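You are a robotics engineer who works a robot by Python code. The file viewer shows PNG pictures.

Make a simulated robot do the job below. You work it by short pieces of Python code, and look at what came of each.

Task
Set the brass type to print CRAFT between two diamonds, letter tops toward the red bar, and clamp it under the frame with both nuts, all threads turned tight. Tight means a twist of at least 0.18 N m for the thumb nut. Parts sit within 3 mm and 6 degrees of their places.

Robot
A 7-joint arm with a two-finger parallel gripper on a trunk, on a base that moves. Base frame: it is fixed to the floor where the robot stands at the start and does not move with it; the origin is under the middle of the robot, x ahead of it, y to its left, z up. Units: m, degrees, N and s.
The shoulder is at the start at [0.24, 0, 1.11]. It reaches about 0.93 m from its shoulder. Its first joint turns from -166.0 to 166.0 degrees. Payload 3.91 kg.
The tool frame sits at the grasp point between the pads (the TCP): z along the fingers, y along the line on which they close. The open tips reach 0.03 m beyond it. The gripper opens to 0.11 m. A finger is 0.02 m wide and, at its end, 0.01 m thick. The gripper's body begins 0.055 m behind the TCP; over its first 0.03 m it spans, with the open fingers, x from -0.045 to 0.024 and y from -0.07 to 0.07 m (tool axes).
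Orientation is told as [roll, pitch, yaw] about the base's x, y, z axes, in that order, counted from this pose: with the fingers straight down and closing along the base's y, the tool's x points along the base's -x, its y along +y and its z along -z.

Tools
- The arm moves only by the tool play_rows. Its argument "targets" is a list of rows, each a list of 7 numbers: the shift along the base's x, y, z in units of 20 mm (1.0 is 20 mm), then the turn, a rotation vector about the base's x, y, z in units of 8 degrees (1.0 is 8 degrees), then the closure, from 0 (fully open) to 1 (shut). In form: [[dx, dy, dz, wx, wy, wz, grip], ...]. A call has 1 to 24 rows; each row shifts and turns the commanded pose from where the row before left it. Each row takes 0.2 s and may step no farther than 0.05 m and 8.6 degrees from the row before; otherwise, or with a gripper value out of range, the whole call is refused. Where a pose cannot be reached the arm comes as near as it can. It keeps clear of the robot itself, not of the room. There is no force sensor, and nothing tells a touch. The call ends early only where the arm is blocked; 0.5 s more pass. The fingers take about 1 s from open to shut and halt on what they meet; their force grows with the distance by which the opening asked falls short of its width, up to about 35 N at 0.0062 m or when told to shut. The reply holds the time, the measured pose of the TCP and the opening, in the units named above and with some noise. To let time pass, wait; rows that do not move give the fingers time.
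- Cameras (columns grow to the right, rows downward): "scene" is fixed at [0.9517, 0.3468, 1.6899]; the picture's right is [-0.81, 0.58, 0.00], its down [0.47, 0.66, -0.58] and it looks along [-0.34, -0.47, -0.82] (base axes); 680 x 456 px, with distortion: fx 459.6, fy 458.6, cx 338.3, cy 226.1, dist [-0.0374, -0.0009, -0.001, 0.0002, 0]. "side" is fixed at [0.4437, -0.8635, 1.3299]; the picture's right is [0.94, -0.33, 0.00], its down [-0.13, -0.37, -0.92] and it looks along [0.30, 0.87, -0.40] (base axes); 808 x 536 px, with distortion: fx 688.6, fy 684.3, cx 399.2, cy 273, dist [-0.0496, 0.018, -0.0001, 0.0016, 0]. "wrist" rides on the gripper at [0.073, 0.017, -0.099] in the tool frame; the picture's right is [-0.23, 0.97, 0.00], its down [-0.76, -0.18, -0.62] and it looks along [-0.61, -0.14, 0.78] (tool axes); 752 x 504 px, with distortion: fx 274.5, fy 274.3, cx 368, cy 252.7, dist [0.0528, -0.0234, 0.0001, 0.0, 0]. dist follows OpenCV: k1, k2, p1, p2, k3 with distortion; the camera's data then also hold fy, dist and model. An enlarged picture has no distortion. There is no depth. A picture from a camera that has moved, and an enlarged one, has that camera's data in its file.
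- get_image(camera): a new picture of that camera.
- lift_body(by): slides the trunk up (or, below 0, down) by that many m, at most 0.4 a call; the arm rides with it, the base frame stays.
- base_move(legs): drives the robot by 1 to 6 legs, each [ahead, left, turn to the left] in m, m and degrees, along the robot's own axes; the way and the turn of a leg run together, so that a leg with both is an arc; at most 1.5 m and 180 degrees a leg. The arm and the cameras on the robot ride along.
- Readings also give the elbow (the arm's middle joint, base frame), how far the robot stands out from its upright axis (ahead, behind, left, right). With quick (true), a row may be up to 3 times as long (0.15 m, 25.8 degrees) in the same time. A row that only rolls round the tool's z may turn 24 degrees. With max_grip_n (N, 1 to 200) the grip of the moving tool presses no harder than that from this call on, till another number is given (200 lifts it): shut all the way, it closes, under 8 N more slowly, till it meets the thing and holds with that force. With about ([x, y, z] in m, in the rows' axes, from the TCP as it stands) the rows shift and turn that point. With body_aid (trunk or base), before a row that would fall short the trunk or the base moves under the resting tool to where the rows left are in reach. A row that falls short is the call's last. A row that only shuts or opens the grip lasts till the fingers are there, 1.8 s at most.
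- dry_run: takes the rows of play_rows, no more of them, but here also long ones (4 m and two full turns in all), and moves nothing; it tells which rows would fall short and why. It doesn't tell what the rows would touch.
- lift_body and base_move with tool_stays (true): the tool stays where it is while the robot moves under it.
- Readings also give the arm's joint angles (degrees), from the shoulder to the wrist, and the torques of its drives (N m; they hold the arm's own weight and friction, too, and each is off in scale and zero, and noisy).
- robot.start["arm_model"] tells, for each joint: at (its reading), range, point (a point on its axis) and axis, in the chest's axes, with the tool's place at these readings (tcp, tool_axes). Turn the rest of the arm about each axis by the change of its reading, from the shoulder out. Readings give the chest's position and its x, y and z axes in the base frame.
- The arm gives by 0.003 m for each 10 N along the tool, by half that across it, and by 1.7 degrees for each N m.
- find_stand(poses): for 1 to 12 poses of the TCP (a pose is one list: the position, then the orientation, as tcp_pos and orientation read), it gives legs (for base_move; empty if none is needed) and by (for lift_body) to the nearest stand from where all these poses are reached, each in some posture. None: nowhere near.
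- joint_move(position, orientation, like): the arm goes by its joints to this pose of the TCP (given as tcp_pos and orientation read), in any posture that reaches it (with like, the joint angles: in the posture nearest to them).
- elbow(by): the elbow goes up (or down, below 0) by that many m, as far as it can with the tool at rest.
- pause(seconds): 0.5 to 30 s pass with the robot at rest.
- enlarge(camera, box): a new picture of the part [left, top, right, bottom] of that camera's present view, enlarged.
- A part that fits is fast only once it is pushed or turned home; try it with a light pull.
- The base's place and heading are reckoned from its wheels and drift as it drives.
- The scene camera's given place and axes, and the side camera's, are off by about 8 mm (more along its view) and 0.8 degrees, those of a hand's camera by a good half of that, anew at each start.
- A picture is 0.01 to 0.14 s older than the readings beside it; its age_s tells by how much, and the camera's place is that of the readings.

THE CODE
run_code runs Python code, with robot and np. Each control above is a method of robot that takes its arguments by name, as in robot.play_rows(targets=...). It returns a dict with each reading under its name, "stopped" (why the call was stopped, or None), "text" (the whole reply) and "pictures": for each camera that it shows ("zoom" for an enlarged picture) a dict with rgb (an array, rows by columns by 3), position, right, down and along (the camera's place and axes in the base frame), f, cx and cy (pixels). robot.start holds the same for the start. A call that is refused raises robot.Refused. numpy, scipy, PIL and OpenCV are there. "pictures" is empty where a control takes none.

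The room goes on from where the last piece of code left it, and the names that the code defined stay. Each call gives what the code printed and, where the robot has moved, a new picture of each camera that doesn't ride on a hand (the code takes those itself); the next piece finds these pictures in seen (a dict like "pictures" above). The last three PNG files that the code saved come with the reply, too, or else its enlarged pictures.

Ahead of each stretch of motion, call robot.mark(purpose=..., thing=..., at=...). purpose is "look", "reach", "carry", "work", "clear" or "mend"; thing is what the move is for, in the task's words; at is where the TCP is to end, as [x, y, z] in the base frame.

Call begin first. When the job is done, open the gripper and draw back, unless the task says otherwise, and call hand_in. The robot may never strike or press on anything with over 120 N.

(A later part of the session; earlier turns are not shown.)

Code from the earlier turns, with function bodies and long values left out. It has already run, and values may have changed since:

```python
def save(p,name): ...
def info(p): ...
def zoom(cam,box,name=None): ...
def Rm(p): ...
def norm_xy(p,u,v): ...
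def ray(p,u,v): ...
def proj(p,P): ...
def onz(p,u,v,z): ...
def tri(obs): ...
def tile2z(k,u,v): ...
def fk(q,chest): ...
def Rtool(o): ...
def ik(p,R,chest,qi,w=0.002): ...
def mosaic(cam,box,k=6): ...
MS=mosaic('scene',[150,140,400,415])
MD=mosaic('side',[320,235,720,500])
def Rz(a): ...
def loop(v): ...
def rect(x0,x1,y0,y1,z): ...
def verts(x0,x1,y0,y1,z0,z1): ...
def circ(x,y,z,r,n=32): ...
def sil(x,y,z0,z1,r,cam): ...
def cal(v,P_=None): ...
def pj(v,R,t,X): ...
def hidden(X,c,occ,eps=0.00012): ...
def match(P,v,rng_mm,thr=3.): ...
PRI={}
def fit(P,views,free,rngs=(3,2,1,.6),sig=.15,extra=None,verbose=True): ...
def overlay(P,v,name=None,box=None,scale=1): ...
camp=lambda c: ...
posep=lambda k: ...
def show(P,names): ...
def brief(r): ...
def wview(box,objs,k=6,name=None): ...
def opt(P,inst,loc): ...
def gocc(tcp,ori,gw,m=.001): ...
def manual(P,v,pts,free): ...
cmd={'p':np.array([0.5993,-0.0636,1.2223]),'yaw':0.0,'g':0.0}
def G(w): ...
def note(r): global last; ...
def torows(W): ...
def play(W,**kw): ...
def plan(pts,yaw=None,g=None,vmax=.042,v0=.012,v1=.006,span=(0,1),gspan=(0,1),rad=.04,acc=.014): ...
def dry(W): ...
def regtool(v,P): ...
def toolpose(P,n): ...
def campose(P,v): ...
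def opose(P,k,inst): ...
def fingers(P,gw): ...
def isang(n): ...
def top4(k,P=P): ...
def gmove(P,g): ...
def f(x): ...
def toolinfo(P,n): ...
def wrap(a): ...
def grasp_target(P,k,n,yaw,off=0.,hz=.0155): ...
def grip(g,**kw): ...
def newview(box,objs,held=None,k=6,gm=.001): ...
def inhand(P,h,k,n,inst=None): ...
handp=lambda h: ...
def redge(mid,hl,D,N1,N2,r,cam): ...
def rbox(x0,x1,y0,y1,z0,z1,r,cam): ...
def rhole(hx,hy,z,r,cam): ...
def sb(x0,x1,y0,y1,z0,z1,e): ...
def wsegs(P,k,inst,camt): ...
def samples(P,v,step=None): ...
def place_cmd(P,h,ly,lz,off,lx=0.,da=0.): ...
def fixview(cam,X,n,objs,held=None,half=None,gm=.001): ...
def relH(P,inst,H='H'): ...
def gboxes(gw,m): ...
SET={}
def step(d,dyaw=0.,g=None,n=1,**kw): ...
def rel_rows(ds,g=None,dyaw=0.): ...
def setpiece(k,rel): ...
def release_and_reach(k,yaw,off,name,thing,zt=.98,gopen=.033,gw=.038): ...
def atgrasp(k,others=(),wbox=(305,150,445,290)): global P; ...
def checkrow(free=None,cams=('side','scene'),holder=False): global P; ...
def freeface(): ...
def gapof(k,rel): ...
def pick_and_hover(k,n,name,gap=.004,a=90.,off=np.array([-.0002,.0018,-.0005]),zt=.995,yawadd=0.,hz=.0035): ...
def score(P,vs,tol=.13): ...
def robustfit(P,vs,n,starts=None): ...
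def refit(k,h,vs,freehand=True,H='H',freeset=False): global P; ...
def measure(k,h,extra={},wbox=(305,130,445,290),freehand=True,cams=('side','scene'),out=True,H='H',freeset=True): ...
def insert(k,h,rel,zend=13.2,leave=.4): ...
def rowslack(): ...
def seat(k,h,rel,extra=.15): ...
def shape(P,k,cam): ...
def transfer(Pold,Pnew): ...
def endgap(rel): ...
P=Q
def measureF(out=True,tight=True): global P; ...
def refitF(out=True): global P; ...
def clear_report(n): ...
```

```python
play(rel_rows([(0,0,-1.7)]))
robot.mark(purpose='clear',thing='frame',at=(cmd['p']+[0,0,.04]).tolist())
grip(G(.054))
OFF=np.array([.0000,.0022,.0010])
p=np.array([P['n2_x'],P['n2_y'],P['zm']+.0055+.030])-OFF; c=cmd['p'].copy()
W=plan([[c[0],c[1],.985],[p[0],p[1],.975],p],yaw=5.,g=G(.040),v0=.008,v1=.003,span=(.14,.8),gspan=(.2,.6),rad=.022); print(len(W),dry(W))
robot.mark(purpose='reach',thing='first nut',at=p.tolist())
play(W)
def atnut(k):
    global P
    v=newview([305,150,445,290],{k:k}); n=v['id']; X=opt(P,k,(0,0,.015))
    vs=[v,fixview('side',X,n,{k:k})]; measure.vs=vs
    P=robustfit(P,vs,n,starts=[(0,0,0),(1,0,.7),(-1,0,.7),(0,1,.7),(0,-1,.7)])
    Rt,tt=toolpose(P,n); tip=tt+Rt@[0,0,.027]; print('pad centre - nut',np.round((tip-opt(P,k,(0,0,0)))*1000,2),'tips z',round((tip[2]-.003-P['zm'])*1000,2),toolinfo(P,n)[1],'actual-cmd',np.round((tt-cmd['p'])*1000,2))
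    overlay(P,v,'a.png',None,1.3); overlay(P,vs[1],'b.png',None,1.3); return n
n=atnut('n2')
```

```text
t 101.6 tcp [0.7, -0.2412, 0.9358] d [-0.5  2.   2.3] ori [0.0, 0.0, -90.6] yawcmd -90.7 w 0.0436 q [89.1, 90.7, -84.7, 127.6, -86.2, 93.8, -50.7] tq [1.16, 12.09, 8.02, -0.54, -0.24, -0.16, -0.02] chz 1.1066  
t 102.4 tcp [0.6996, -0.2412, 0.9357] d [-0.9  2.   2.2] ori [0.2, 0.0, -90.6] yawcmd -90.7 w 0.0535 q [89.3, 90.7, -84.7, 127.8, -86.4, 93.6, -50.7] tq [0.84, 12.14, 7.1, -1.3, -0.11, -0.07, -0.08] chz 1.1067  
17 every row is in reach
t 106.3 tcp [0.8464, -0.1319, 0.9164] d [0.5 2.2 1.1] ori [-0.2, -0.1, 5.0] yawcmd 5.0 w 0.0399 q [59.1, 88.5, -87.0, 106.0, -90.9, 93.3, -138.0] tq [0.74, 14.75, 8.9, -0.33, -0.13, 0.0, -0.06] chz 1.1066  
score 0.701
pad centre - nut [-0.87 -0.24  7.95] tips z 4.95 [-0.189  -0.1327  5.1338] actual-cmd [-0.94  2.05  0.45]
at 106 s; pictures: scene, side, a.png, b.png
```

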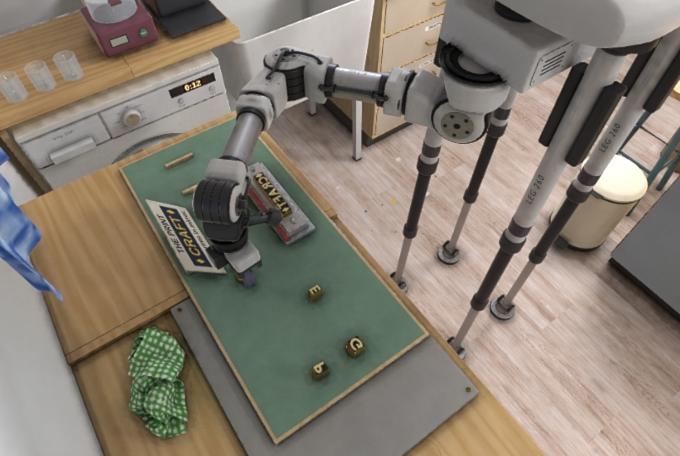

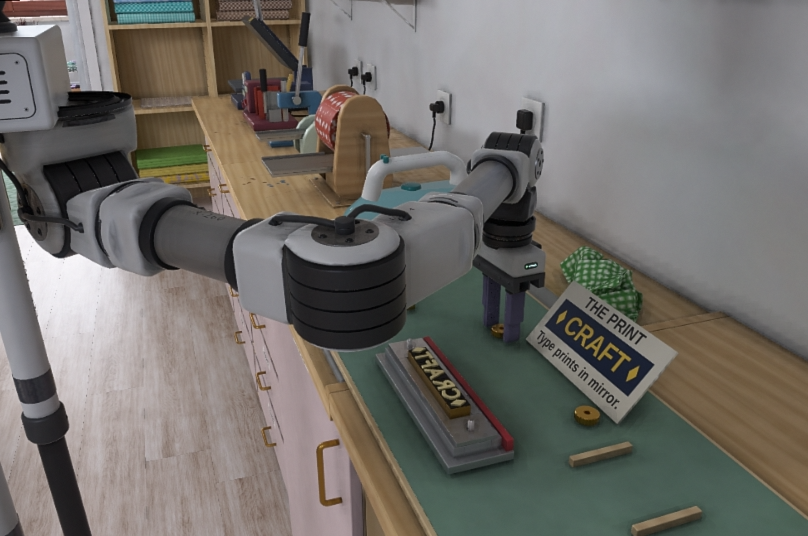

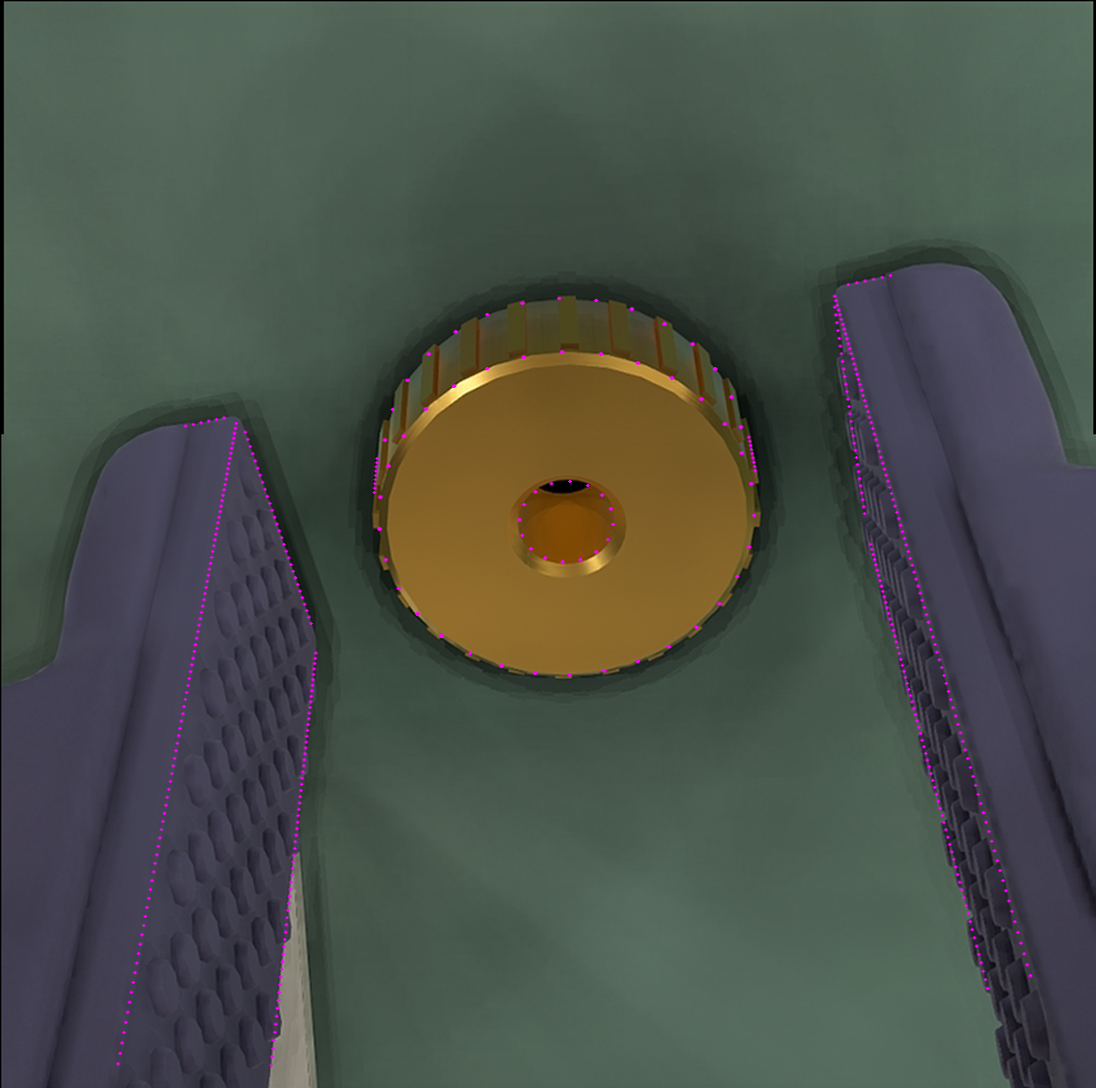

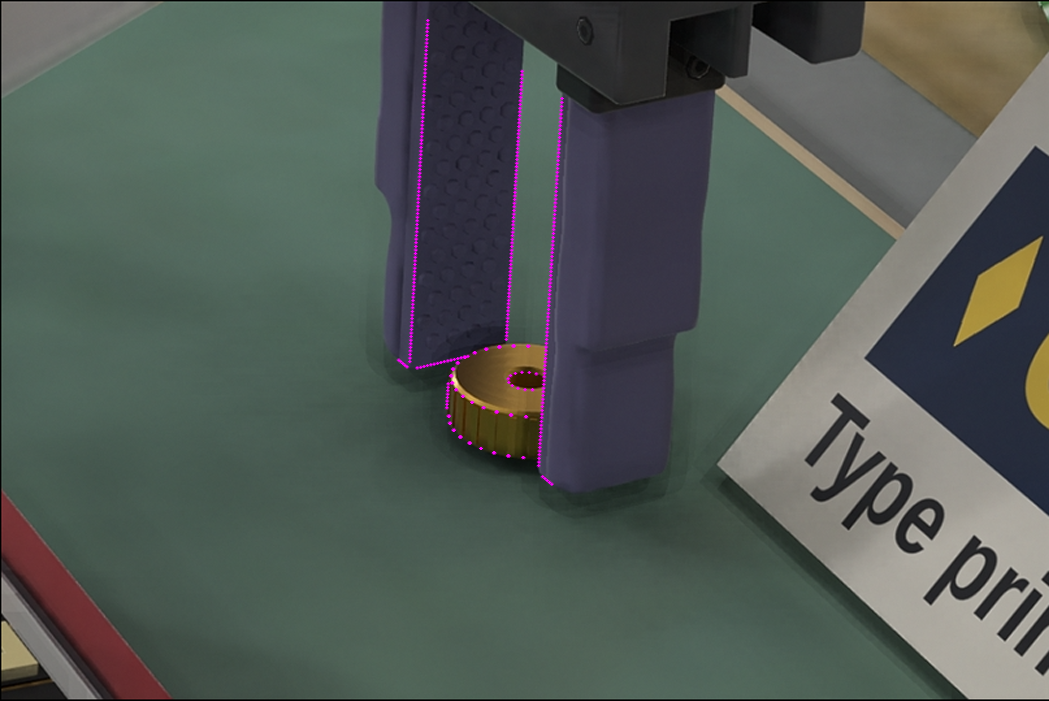

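```python
_shape3=shape
def shape(P,k,cam):
    if k not in('n1','n2'): return _shape3(P,k,cam)
    r=P['N_r']; z1=P['N_z1']; z0=P['N_z0']; c=P['N_c']
    A=circ(0,0,z1,P['N_rt'],96); B=circ(0,0,z1,P['N_rc'],32); C=circ(0,0,z1-c,P['N_rf'],96); D=circ(0,0,z0,r,96); E=sil(0,0,z0+.001,z1-.001,r,cam)
    def facing(S): m=S.mean(1); return ((cam-m)[:,:2]*m[:,:2]).sum(1)/np.linalg.norm(m[:,:2],axis=1)/np.linalg.norm((cam-m)[:,:2],axis=1)
    return np.concatenate([A,B,C,D,E]),[('c',0,0,r-.0008,z0,z1)],np.r_[facing(A)>-.1,np.ones(32),facing(C)<-.3,facing(D)>.1,1,1]
P.update(N_c=.0006,N_rt=.0123,N_rc=.004,N_rf=.0131,N_r=.0132,N_z0=.0026)
ND=['N_r','N_z0','N_z1','N_rt','N_rc','N_rf']
vs=measure.vs
Q=fit(P,vs+[MS,MD],camp(n)+ND+posep('n1')+posep('n2'),rngs=(.5,.4,.3,.25)); show(Q,camp(n)+ND+posep('n1')+posep('n2')); P=Q
Rt,tt=toolpose(P,n); print(np.round((tt+Rt@[0,0,.027]-opt(P,'n2',(0,0,0)))*1000,2))
overlay(P,vs[0],'a.png',[230,170,650,580],2.5)
# the frame on its seat
P.update(sFr_x=P['H_x'],sFr_y=P['H_y'],sFr_z=.0244,sFr_a=P['H_a']-.3,sFr_rx=0.,sFr_ry=0.)
SET['Fr']='sFr'
X=opt(P,'H',(0,0,.03)); cv=[fixview(c,X,None,{'H':'H',**SET},half={'side':(75,70),'scene':(56,50)}[c]) for c in('side','scene')]
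P=fit(P,cv,posep('sFr')+['sFr_z','sFr_rx','sFr_ry']+posep('H'),rngs=(1,.6,.4)); print(relH(P,'sFr')); show(P,posep('H'))
overlay(P,cv[0],'b.png',None,1.3); overlay(P,cv[1],'c.png',None,1.6)
```

```text
n 8473 median mm 0.061
v46_tx -0.16; v46_ty -0.46; v46_tz 0.42; v46_rx 0.02; v46_ry 0.05; v46_rz 0.16; N_r 12.81; N_z0 2.12; N_z1 10.21; N_rt 12.99; N_rc 3.26; N_rf 13.29; n1_x 843.50; n1_y -337.32; n2_x 845.97; n2_y -131.85
[-0.9  -0.21  8.02]
n 3742 median mm 0.107
(array([-0.3405,  0.2457, 24.2774]), array([ 0.0717, -0.0301, -0.2937]))
H_x 701.46; H_y -256.81; H_a -0.09
at 106 s; pictures: a.png, b.png, c.png
```

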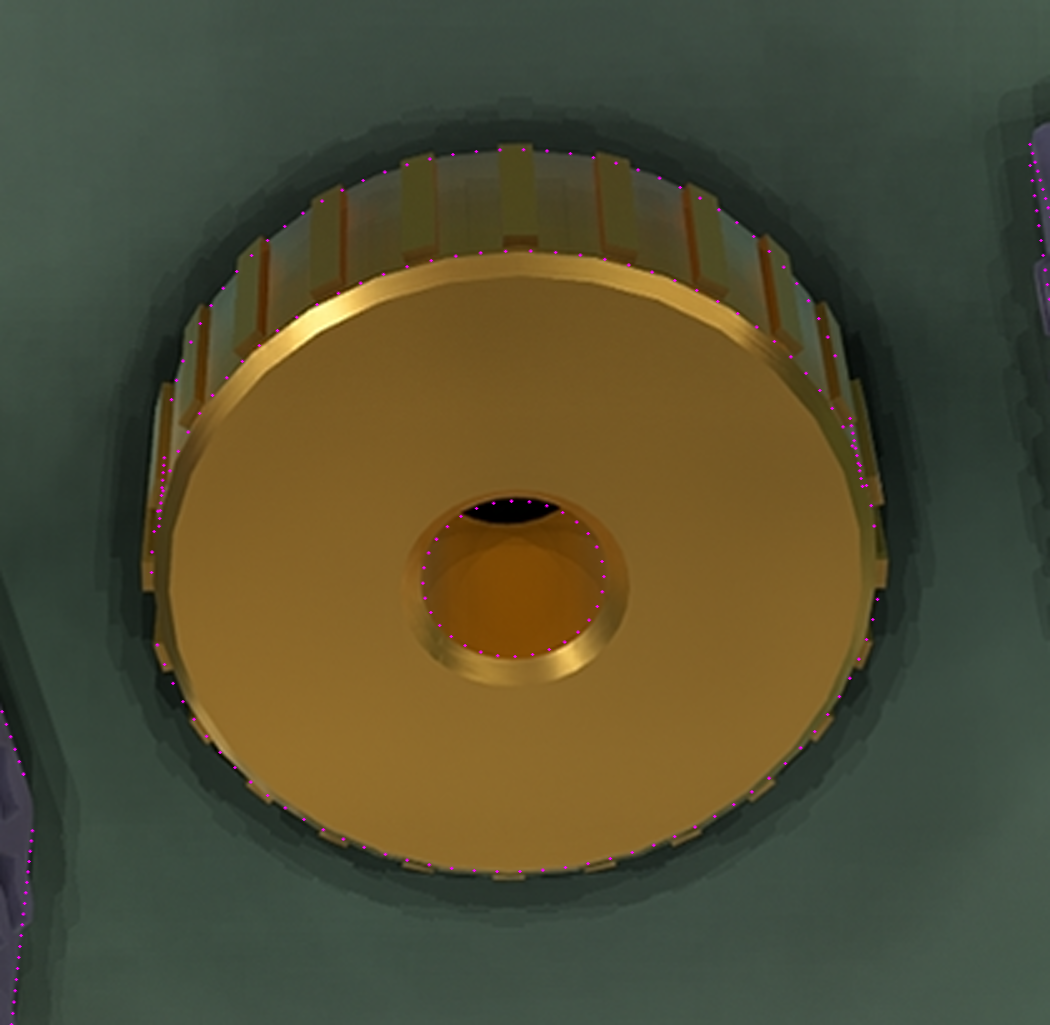

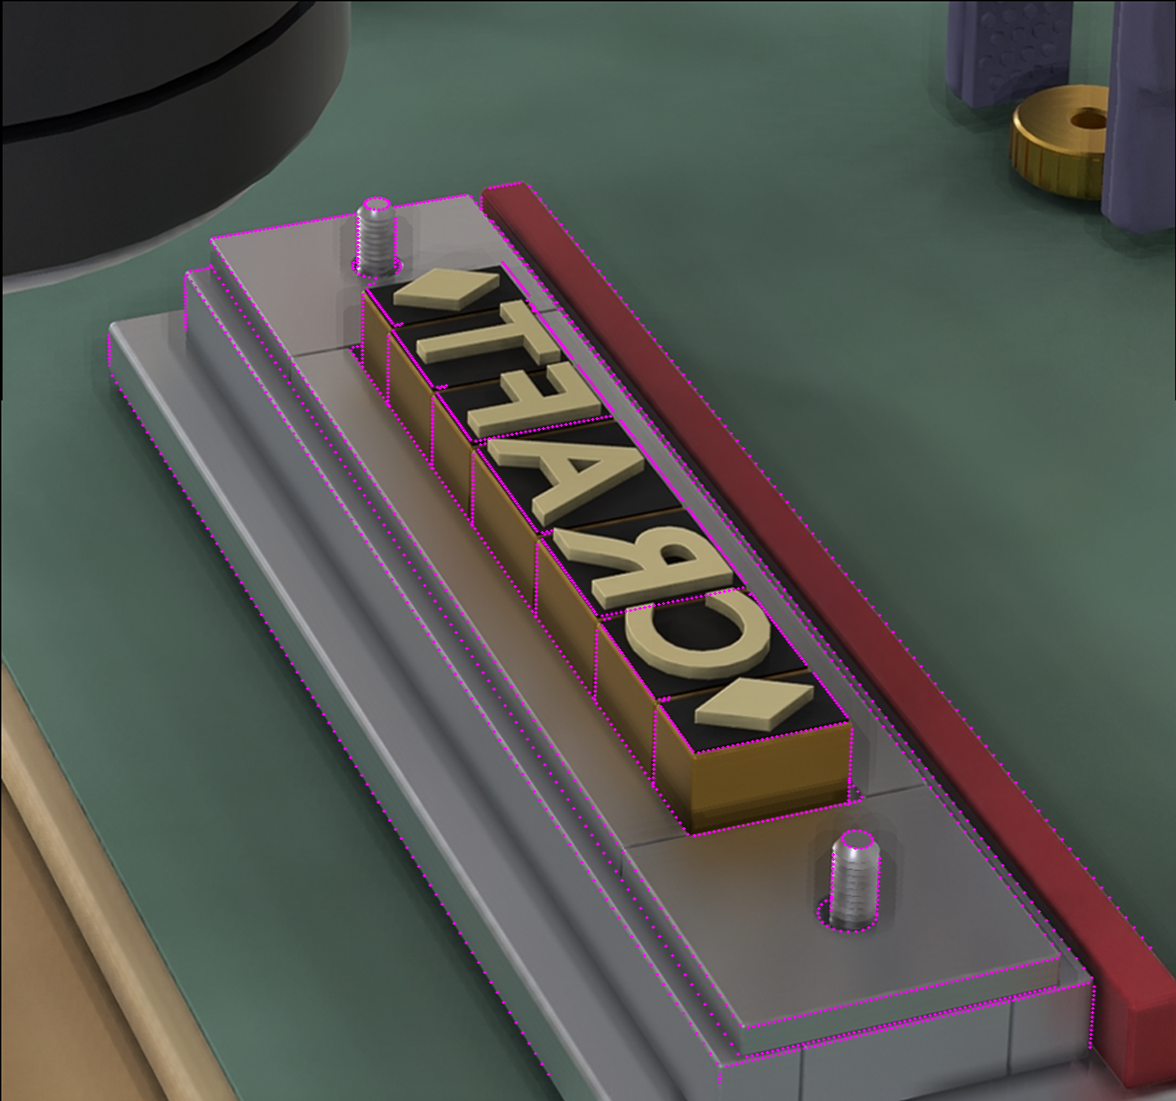

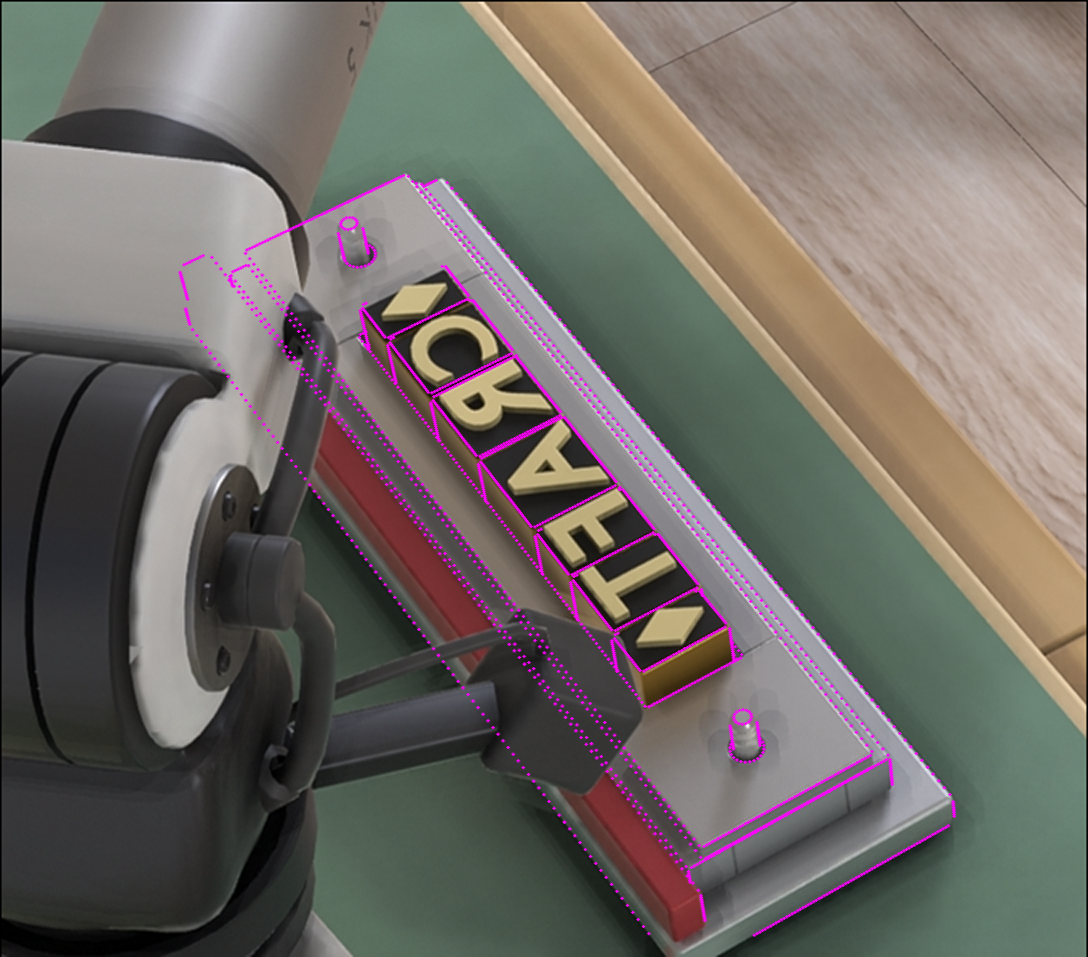

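```python
play(rel_rows([(.95,.2,.2)],g=G(.033)))
grip(1.0,max_grip_n=20)
def nut_inhand(k):
    global P
    P.update({k+'b_x':P[k+'_x'],k+'b_y':P[k+'_y']})
    v=newview([305,150,445,290],{k:k+'b'}); n=v['id']; vs=[v,fixview('side',opt(P,k,(0,0,.015)),n,{k:k+'b'})]
    for q in posep(k): PRI[q.replace(k,k+'b')]=(P[q],.0007)
    P=robustfit(P,vs,n,starts=[(0,0,0),(1,0,.7),(-1,0,.7),(0,1,.7),(0,-1,.7)]); P=fit(P,vs,camp(n)+[n+'_gw',k+'b_x',k+'b_y'],rngs=(.6,.4,.3))
    inhand(P,'h'+k,k,n,k+'b'); P['h'+k+'_a']=0.; show(P,handp('h'+k)); print(toolinfo(P,n)[1]); overlay(P,v,'a.png',None,1.2)
nut_inhand('n2')
```

```text
t 106.9 tcp [0.8457, -0.1308, 0.9159] d [-1.2  3.1  0.4] ori [-0.2, -0.1, 5.0] yawcmd 5.0 w 0.0326 q [58.8, 88.6, -87.0, 105.7, -90.8, 93.4, -138.1] tq [1.21, 15.52, 9.01, -0.04, -0.13, 0.02, -0.06] chz 1.1066  
t 108.2 tcp [0.8457, -0.1308, 0.916] d [-1.2  3.1  0.5] ori [-0.2, -0.1, 5.0] yawcmd 5.0 w 0.0256 q [58.8, 88.6, -86.9, 105.7, -90.8, 93.4, -138.1] tq [1.02, 15.47, 9.02, -0.47, -0.05, 0.14, -0.12] chz 1.1066  
score 0.627
n 758 median mm 0.048
hn2_x -0.90; hn2_y 0.06; hn2_z -35.60; hn2_a 0.00; hn2_rx 0.00; hn2_ry 0.00
[-0.2466 -0.1607  4.9331]
at 108 s; pictures: scene, side, a.png
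```

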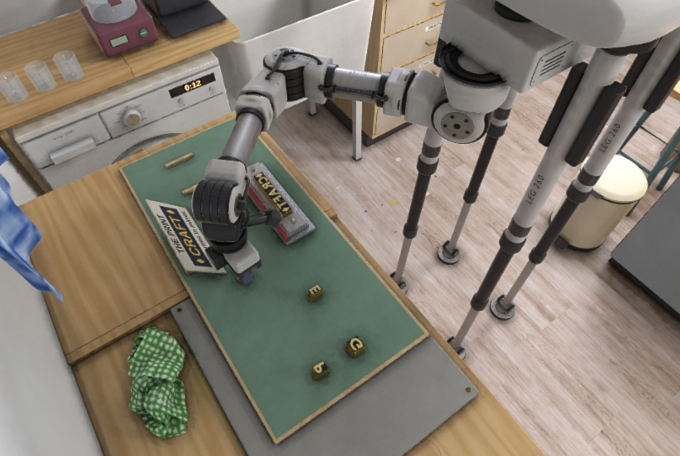

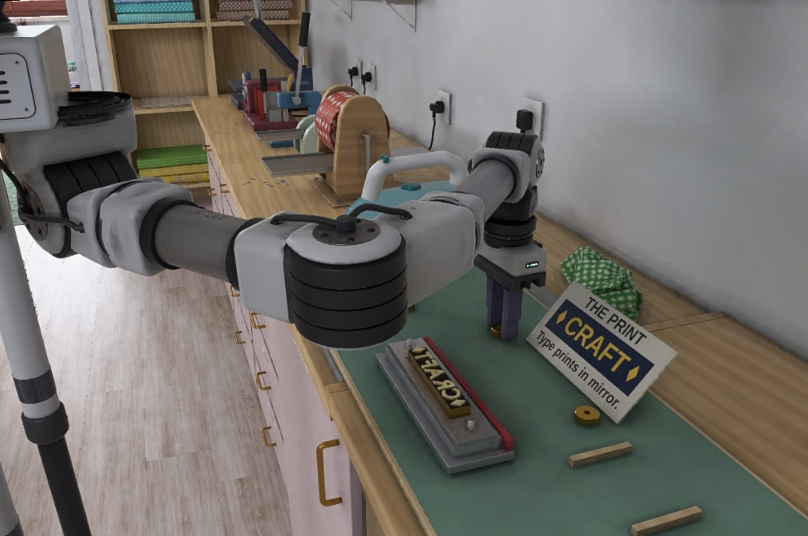

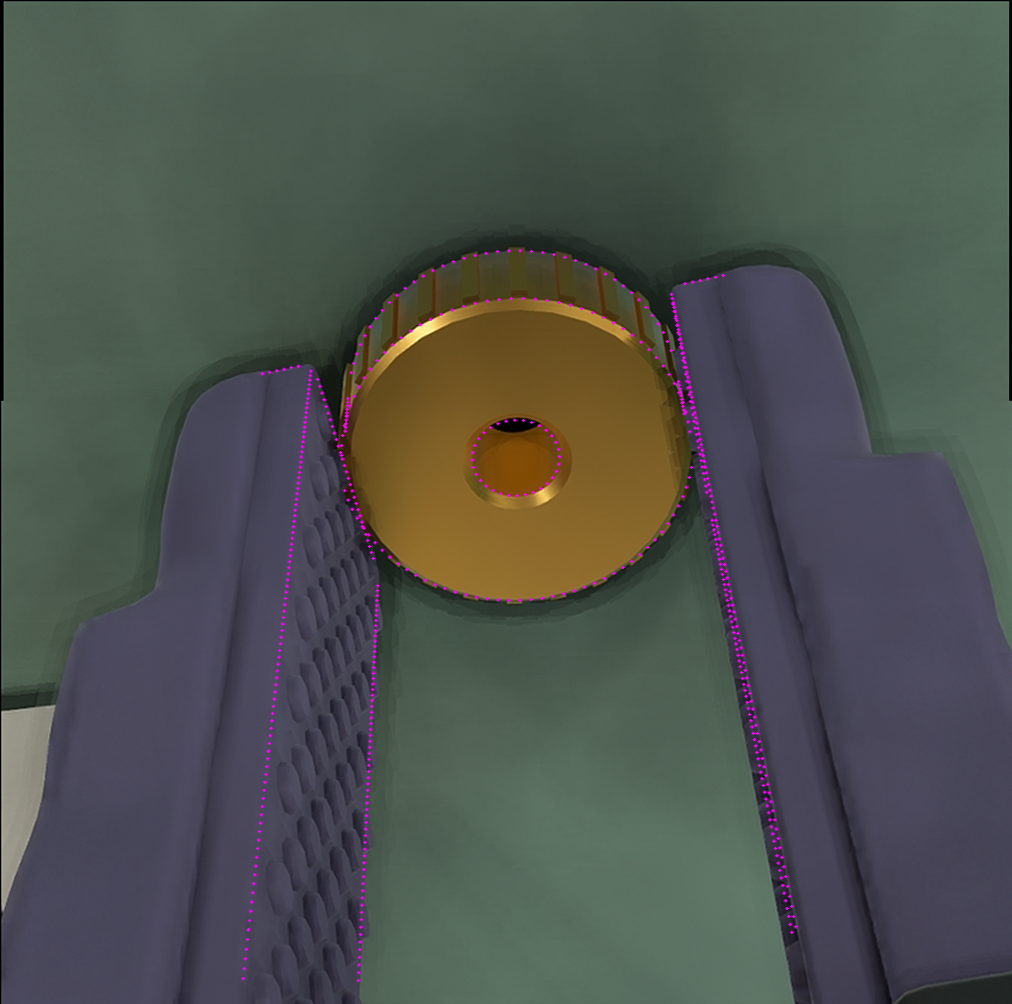

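```python
ZS=P['H_zt']+P['H_sh']
def nut_hover(k,s,yaw,off,hz=.0035):
    h='h'+k; want=opt(P,'H',(0,s*P['H_sd']/2,ZS+hz)); p=want-Rz(yaw)@np.array([P[h+'_x'],P[h+'_y'],P[h+'_z']])-off; c=cmd['p'].copy()
    W=plan([[c[0],c[1],.985],[p[0],p[1],.985],p],yaw=yaw,v0=.006,v1=.003,span=(.2,.85),rad=.02,vmax=.035,acc=.012); print(len(W),dry(W))
    robot.mark(purpose='carry',thing={'n2':'first nut','n1':'second nut'}[k],at=(p-[0,0,.005]).tolist())
    play(W)
def measureN(k,s,out=True,freehand=True,cams=('side','scene')):
    global P
    h='h'+k; objs={'H':'H',**SET}
    v=newview([285,100,475,300],objs,held=(k,h)); n=v['id']; X=opt(P,'H',(0,s*P['H_sd']/2,.04))
    vs=[v]+[fixview(c,X,n,objs,(k,h)) for c in cams]
    for u in vs[1:]:
        if u['cam']=='scene': u['skip']=('fg',)
    measure.vs=vs
    Q=robustfit(P,vs,n,starts=[(0,0,0),(1.3,0,.5),(-1.,0,.5),(.5,1.3,.5),(.5,-1.3,.5)])
    hp=[q for q in handp(h) if not q.endswith('_a')]
    if freehand:
        for q in hp: PRI[q]=(Q[q],1. if isang(q) else .001)
        Q=fit(Q,vs,camp(n)+[n+'_gw']+hp,rngs=(.9,.6,.4,.3))
    P=Q; show(P,camp(n)+hp); l,e=relH(P,(n,h)); l=l-[0,s*P['H_sd']*500,0]
    Rn,_=opose(P,None,(n,h)); print('nut',np.round(l,2),'axis lean',np.round(np.degrees(Rn[:2,2]),2),'actual-cmd',np.round((toolpose(P,n)[1]-cmd['p'])*1000,2),'score',round(score(P,vs),3))
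    if out:
        for u,nm,sc in zip(vs,('a.png','b.png','c.png'),(1,1.4,1.5)): overlay(P,u,nm,None,sc)
    return l
nut_hover('n2',1,28.,np.array([.0003,.002,.0008]))
l=measureN('n2',1)
```

```text
10 every row is in reach
t 110.6 tcp [0.7027, -0.1686, 0.9581] d [ 0.6  1.9 -1.2] ori [-0.3, -0.1, 28.1] yawcmd 28.0 w 0.0256 q [80.2, 91.4, -80.8, 131.5, -83.0, 96.0, -156.2] tq [1.25, 11.74, 8.04, -0.92, -0.15, 0.0, -0.03] chz 1.1097  
score 0.529
n 2878 median mm 0.115
v48_tx 0.84; v48_ty 0.47; v48_tz 1.14; v48_rx -0.35; v48_ry 0.20; v48_rz -0.02; hn2_x -0.93; hn2_y 0.14; hn2_z -35.43; hn2_rx 0.30; hn2_ry 0.22
nut [ 0.61  0.35 43.66] axis lean [0.36 0.32] actual-cmd [0.99 2.6  0.6 ] score 0.538
at 111 s; pictures: scene, side, a.png, b.png, c.png
```

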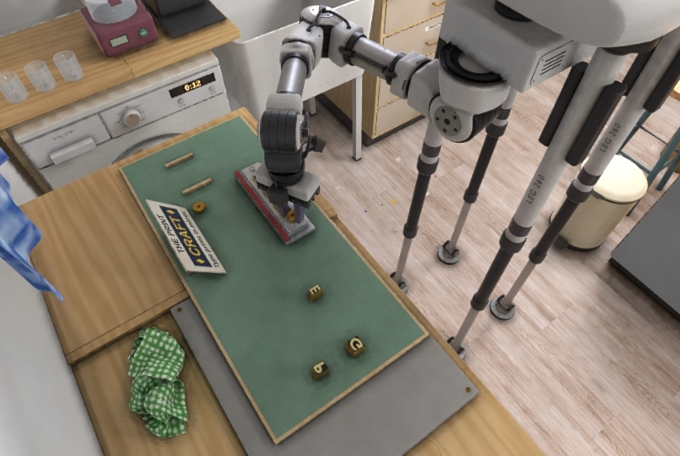

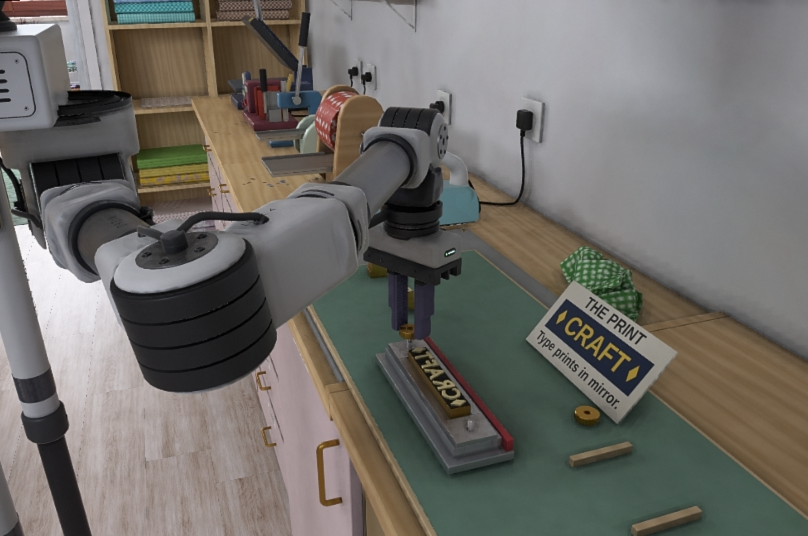

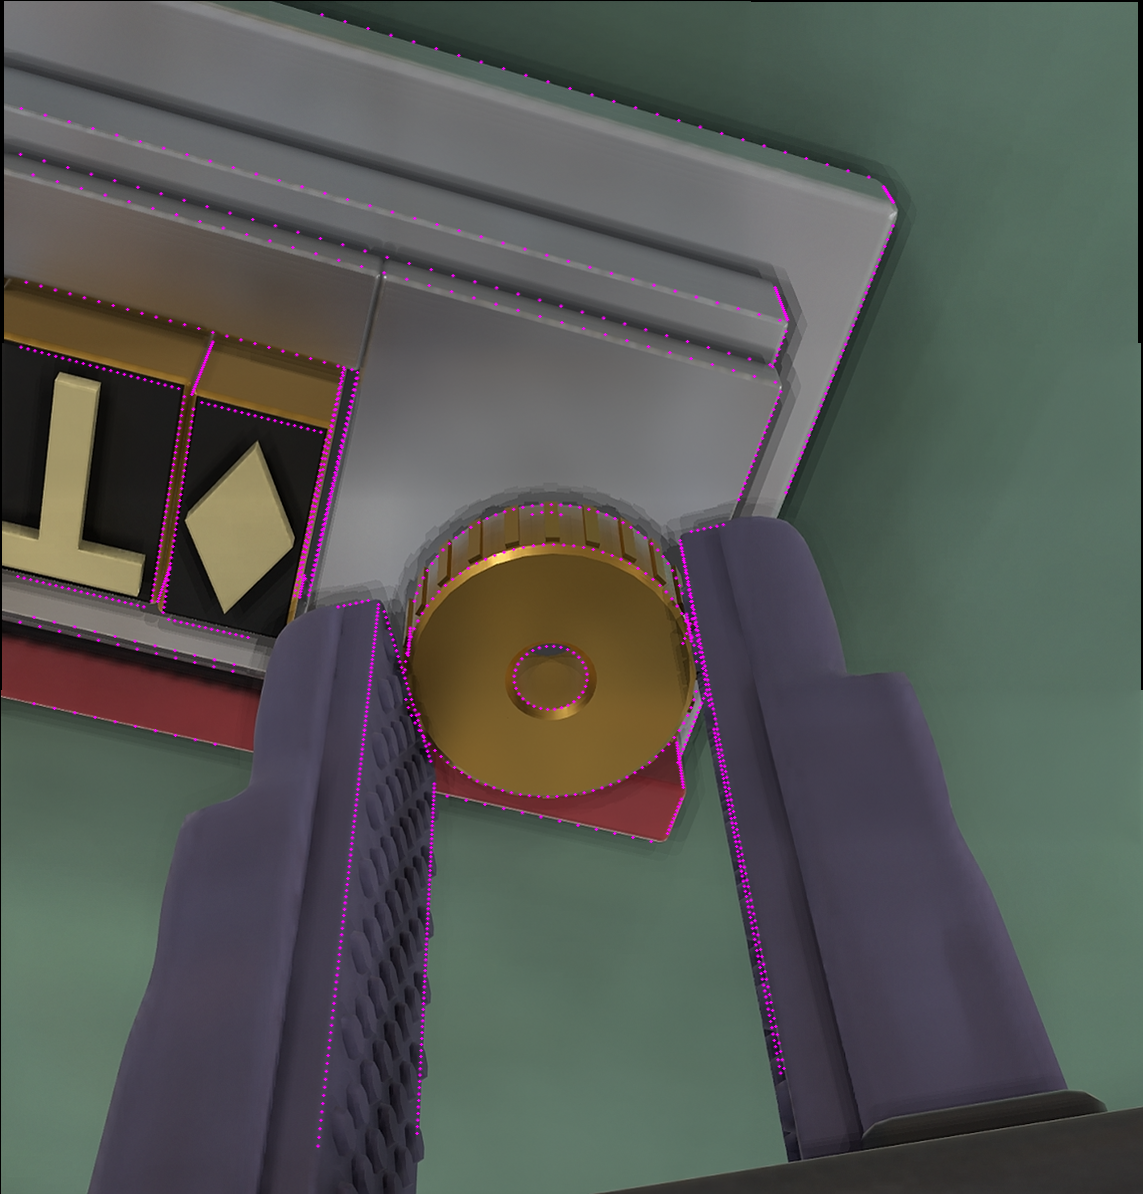

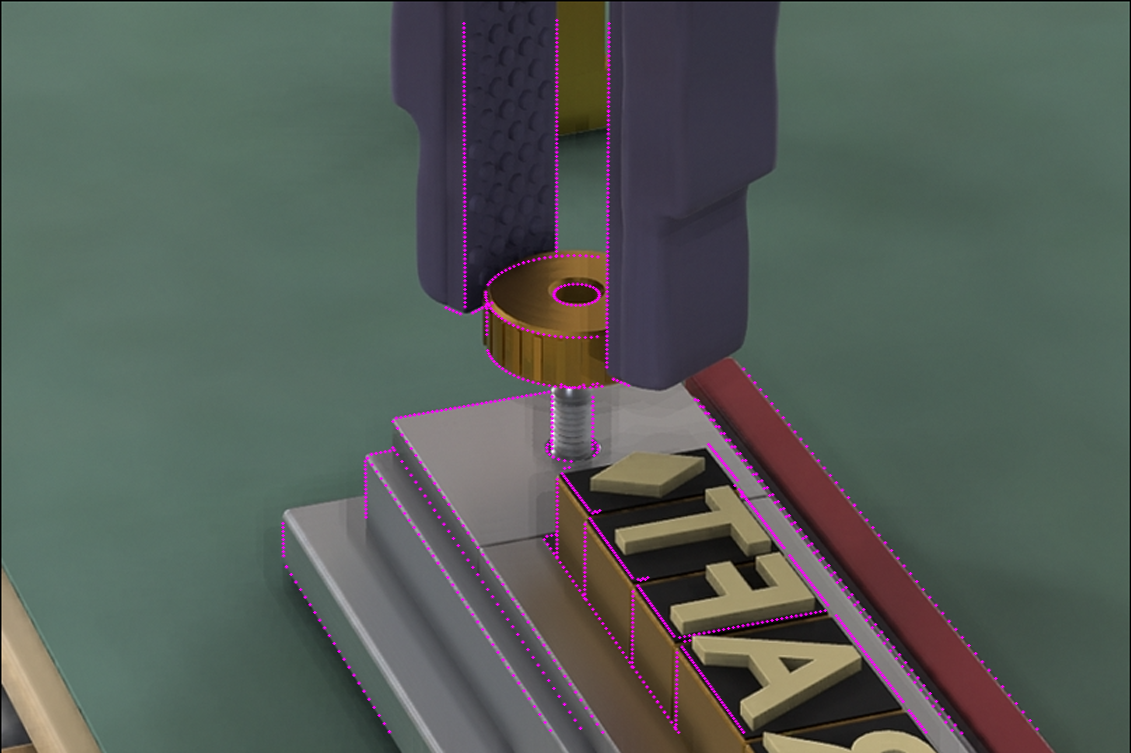

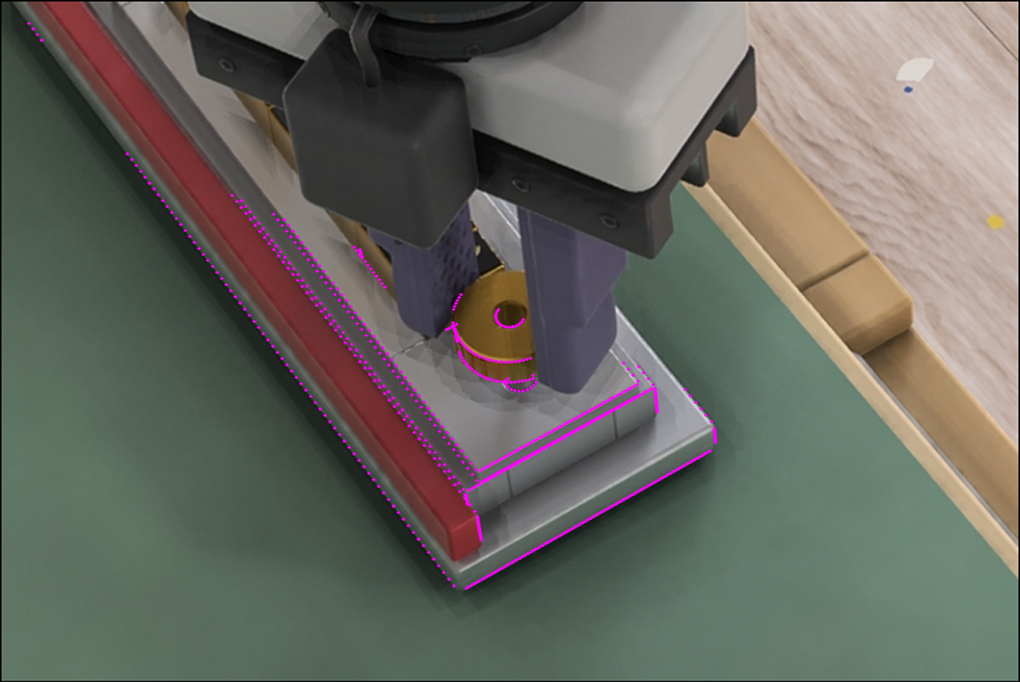

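```python
vs=measure.vs; n=vs[0]['id']; hp=[q for q in handp('hn2') if not q.endswith('_a')]
Q=dict(P); fs=posep('sD2')+posep('sT')+posep('sFr')
for q in fs: PRI[q]=(Q[q],.5 if isang(q) else .0005)
Q=fit(Q,vs+cv[:1],camp(n)+[n+'_gw']+hp+fs,rngs=(1.2,1,.8,.6,.4,.3))
for q in fs: PRI.pop(q)
show(Q,camp(n)+hp); print(relH(Q,(n,'hn2'))[0]-[0,Q['H_sd']*500,0],score(Q,vs))
for k,s in SET.items(): print(k,*[np.round(a,2) for a in relH(Q,s)])
overlay(Q,vs[0],'a.png',[0,150,900,900],1.5)
```

```text
n 4744 median mm 0.096
v48_tx 0.75; v48_ty 0.27; v48_tz 1.30; v48_rx -0.26; v48_ry 0.20; v48_rz -0.07; hn2_x -0.83; hn2_y 0.13; hn2_z -35.61; hn2_rx 0.05; hn2_ry 0.35
[ 0.6271  0.2391 43.6421] 0.5741336970067694
D2 [ 0.06 58.59 12.55] [0.   0.   0.25]
T [-0.61 42.5  12.55] [ 0.    0.   -0.13]
F [-0.22 25.4  12.55] [ 0.    0.   -0.33]
A [-0.26  4.37 12.55] [ 0.    0.   -0.19]
R [ -0.41 -19.12  12.55] [ 0.    0.   -0.12]
C [ -0.81 -40.83  12.55] [ 0.    0.   -0.37]
D1 [ -0.81 -57.52  12.55] [ 0.    0.   -0.45]
Fr [-0.37  0.22 24.28] [ 0.07 -0.03 -0.32]
at 111 s; pictures: a.png
```

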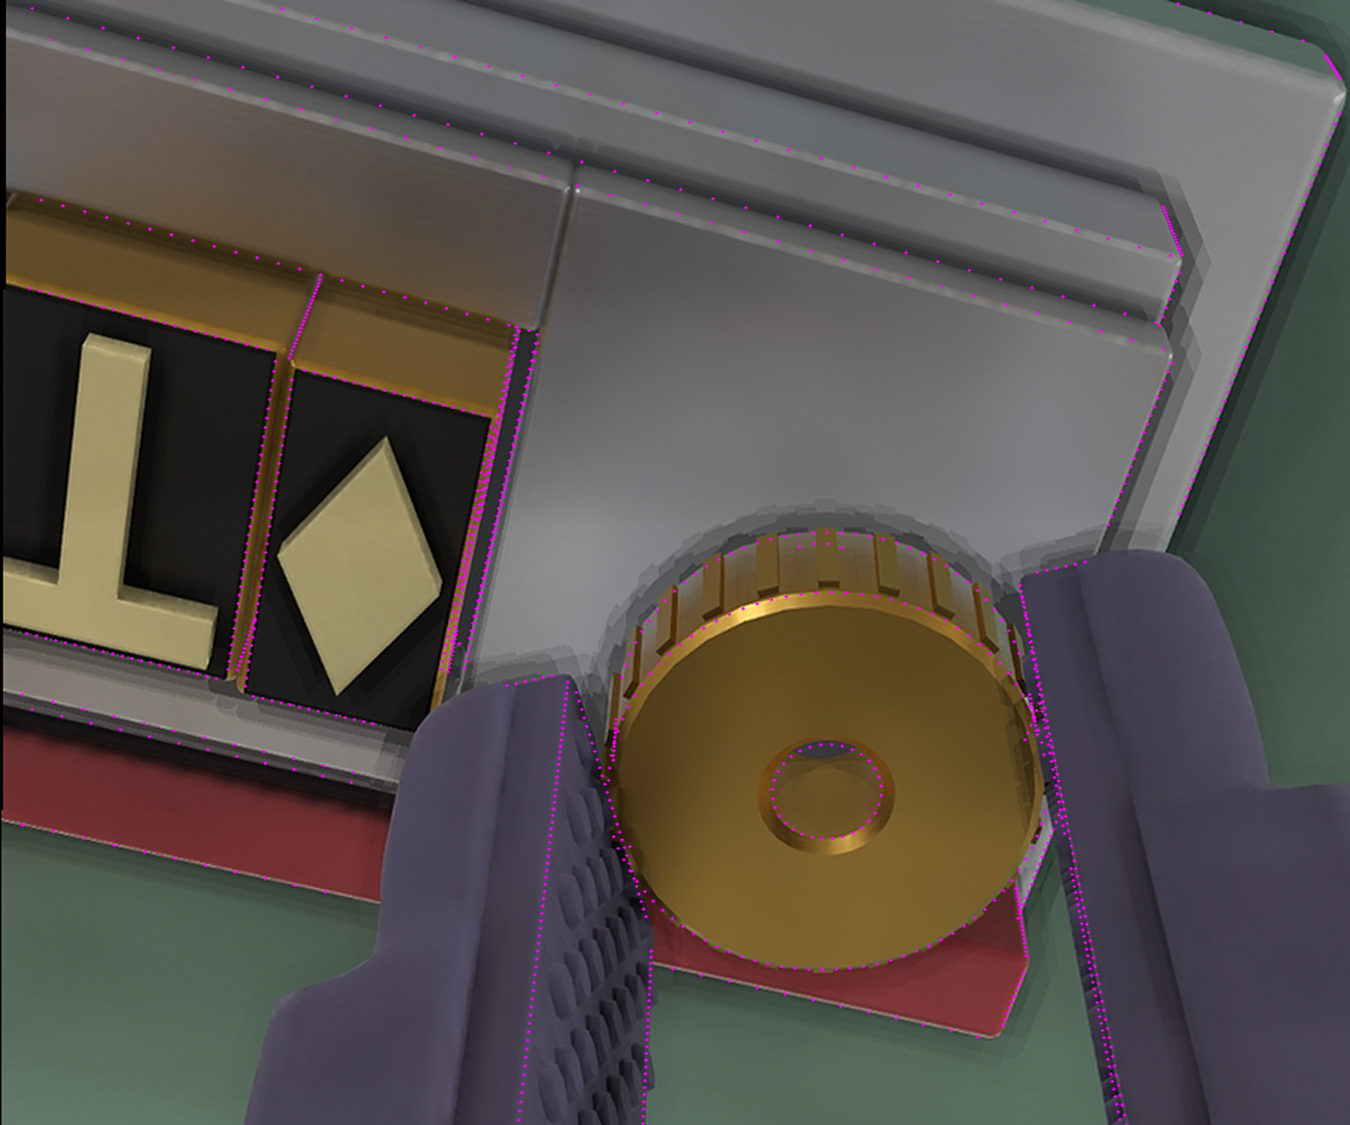

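```python
P=Q
play(rel_rows([(-.5,-.15,-1.8),(-.55,-.15,-3.6),(-.55,-.15,-5.6)]))
l=measureN('n2',1)
```

```text
t 111.6 tcp [0.7015, -0.1679, 0.954] d [-0.1  2.8  0.3] ori [-0.3, -0.1, 28.1] yawcmd 28.0 w 0.0256 q [80.3, 91.0, -81.7, 131.8, -83.8, 95.6, -156.1] tq [1.45, 11.5, 7.49, -0.66, -0.01, -0.05, -0.1] chz 1.1097  
score 0.581
n 2862 median mm 0.101
v49_tx 0.76; v49_ty 0.13; v49_tz 0.51; v49_rx -0.19; v49_ry 0.12; v49_rz -0.09; hn2_x -0.83; hn2_y 0.07; hn2_z -35.63; hn2_rx 0.15; hn2_ry 0.09
nut [-0.16  0.74 37.96] axis lean [0.1  0.27] actual-cmd [0.61 3.08 0.7 ] score 0.581
at 112 s; pictures: scene, side, a.png, b.png, c.png
```

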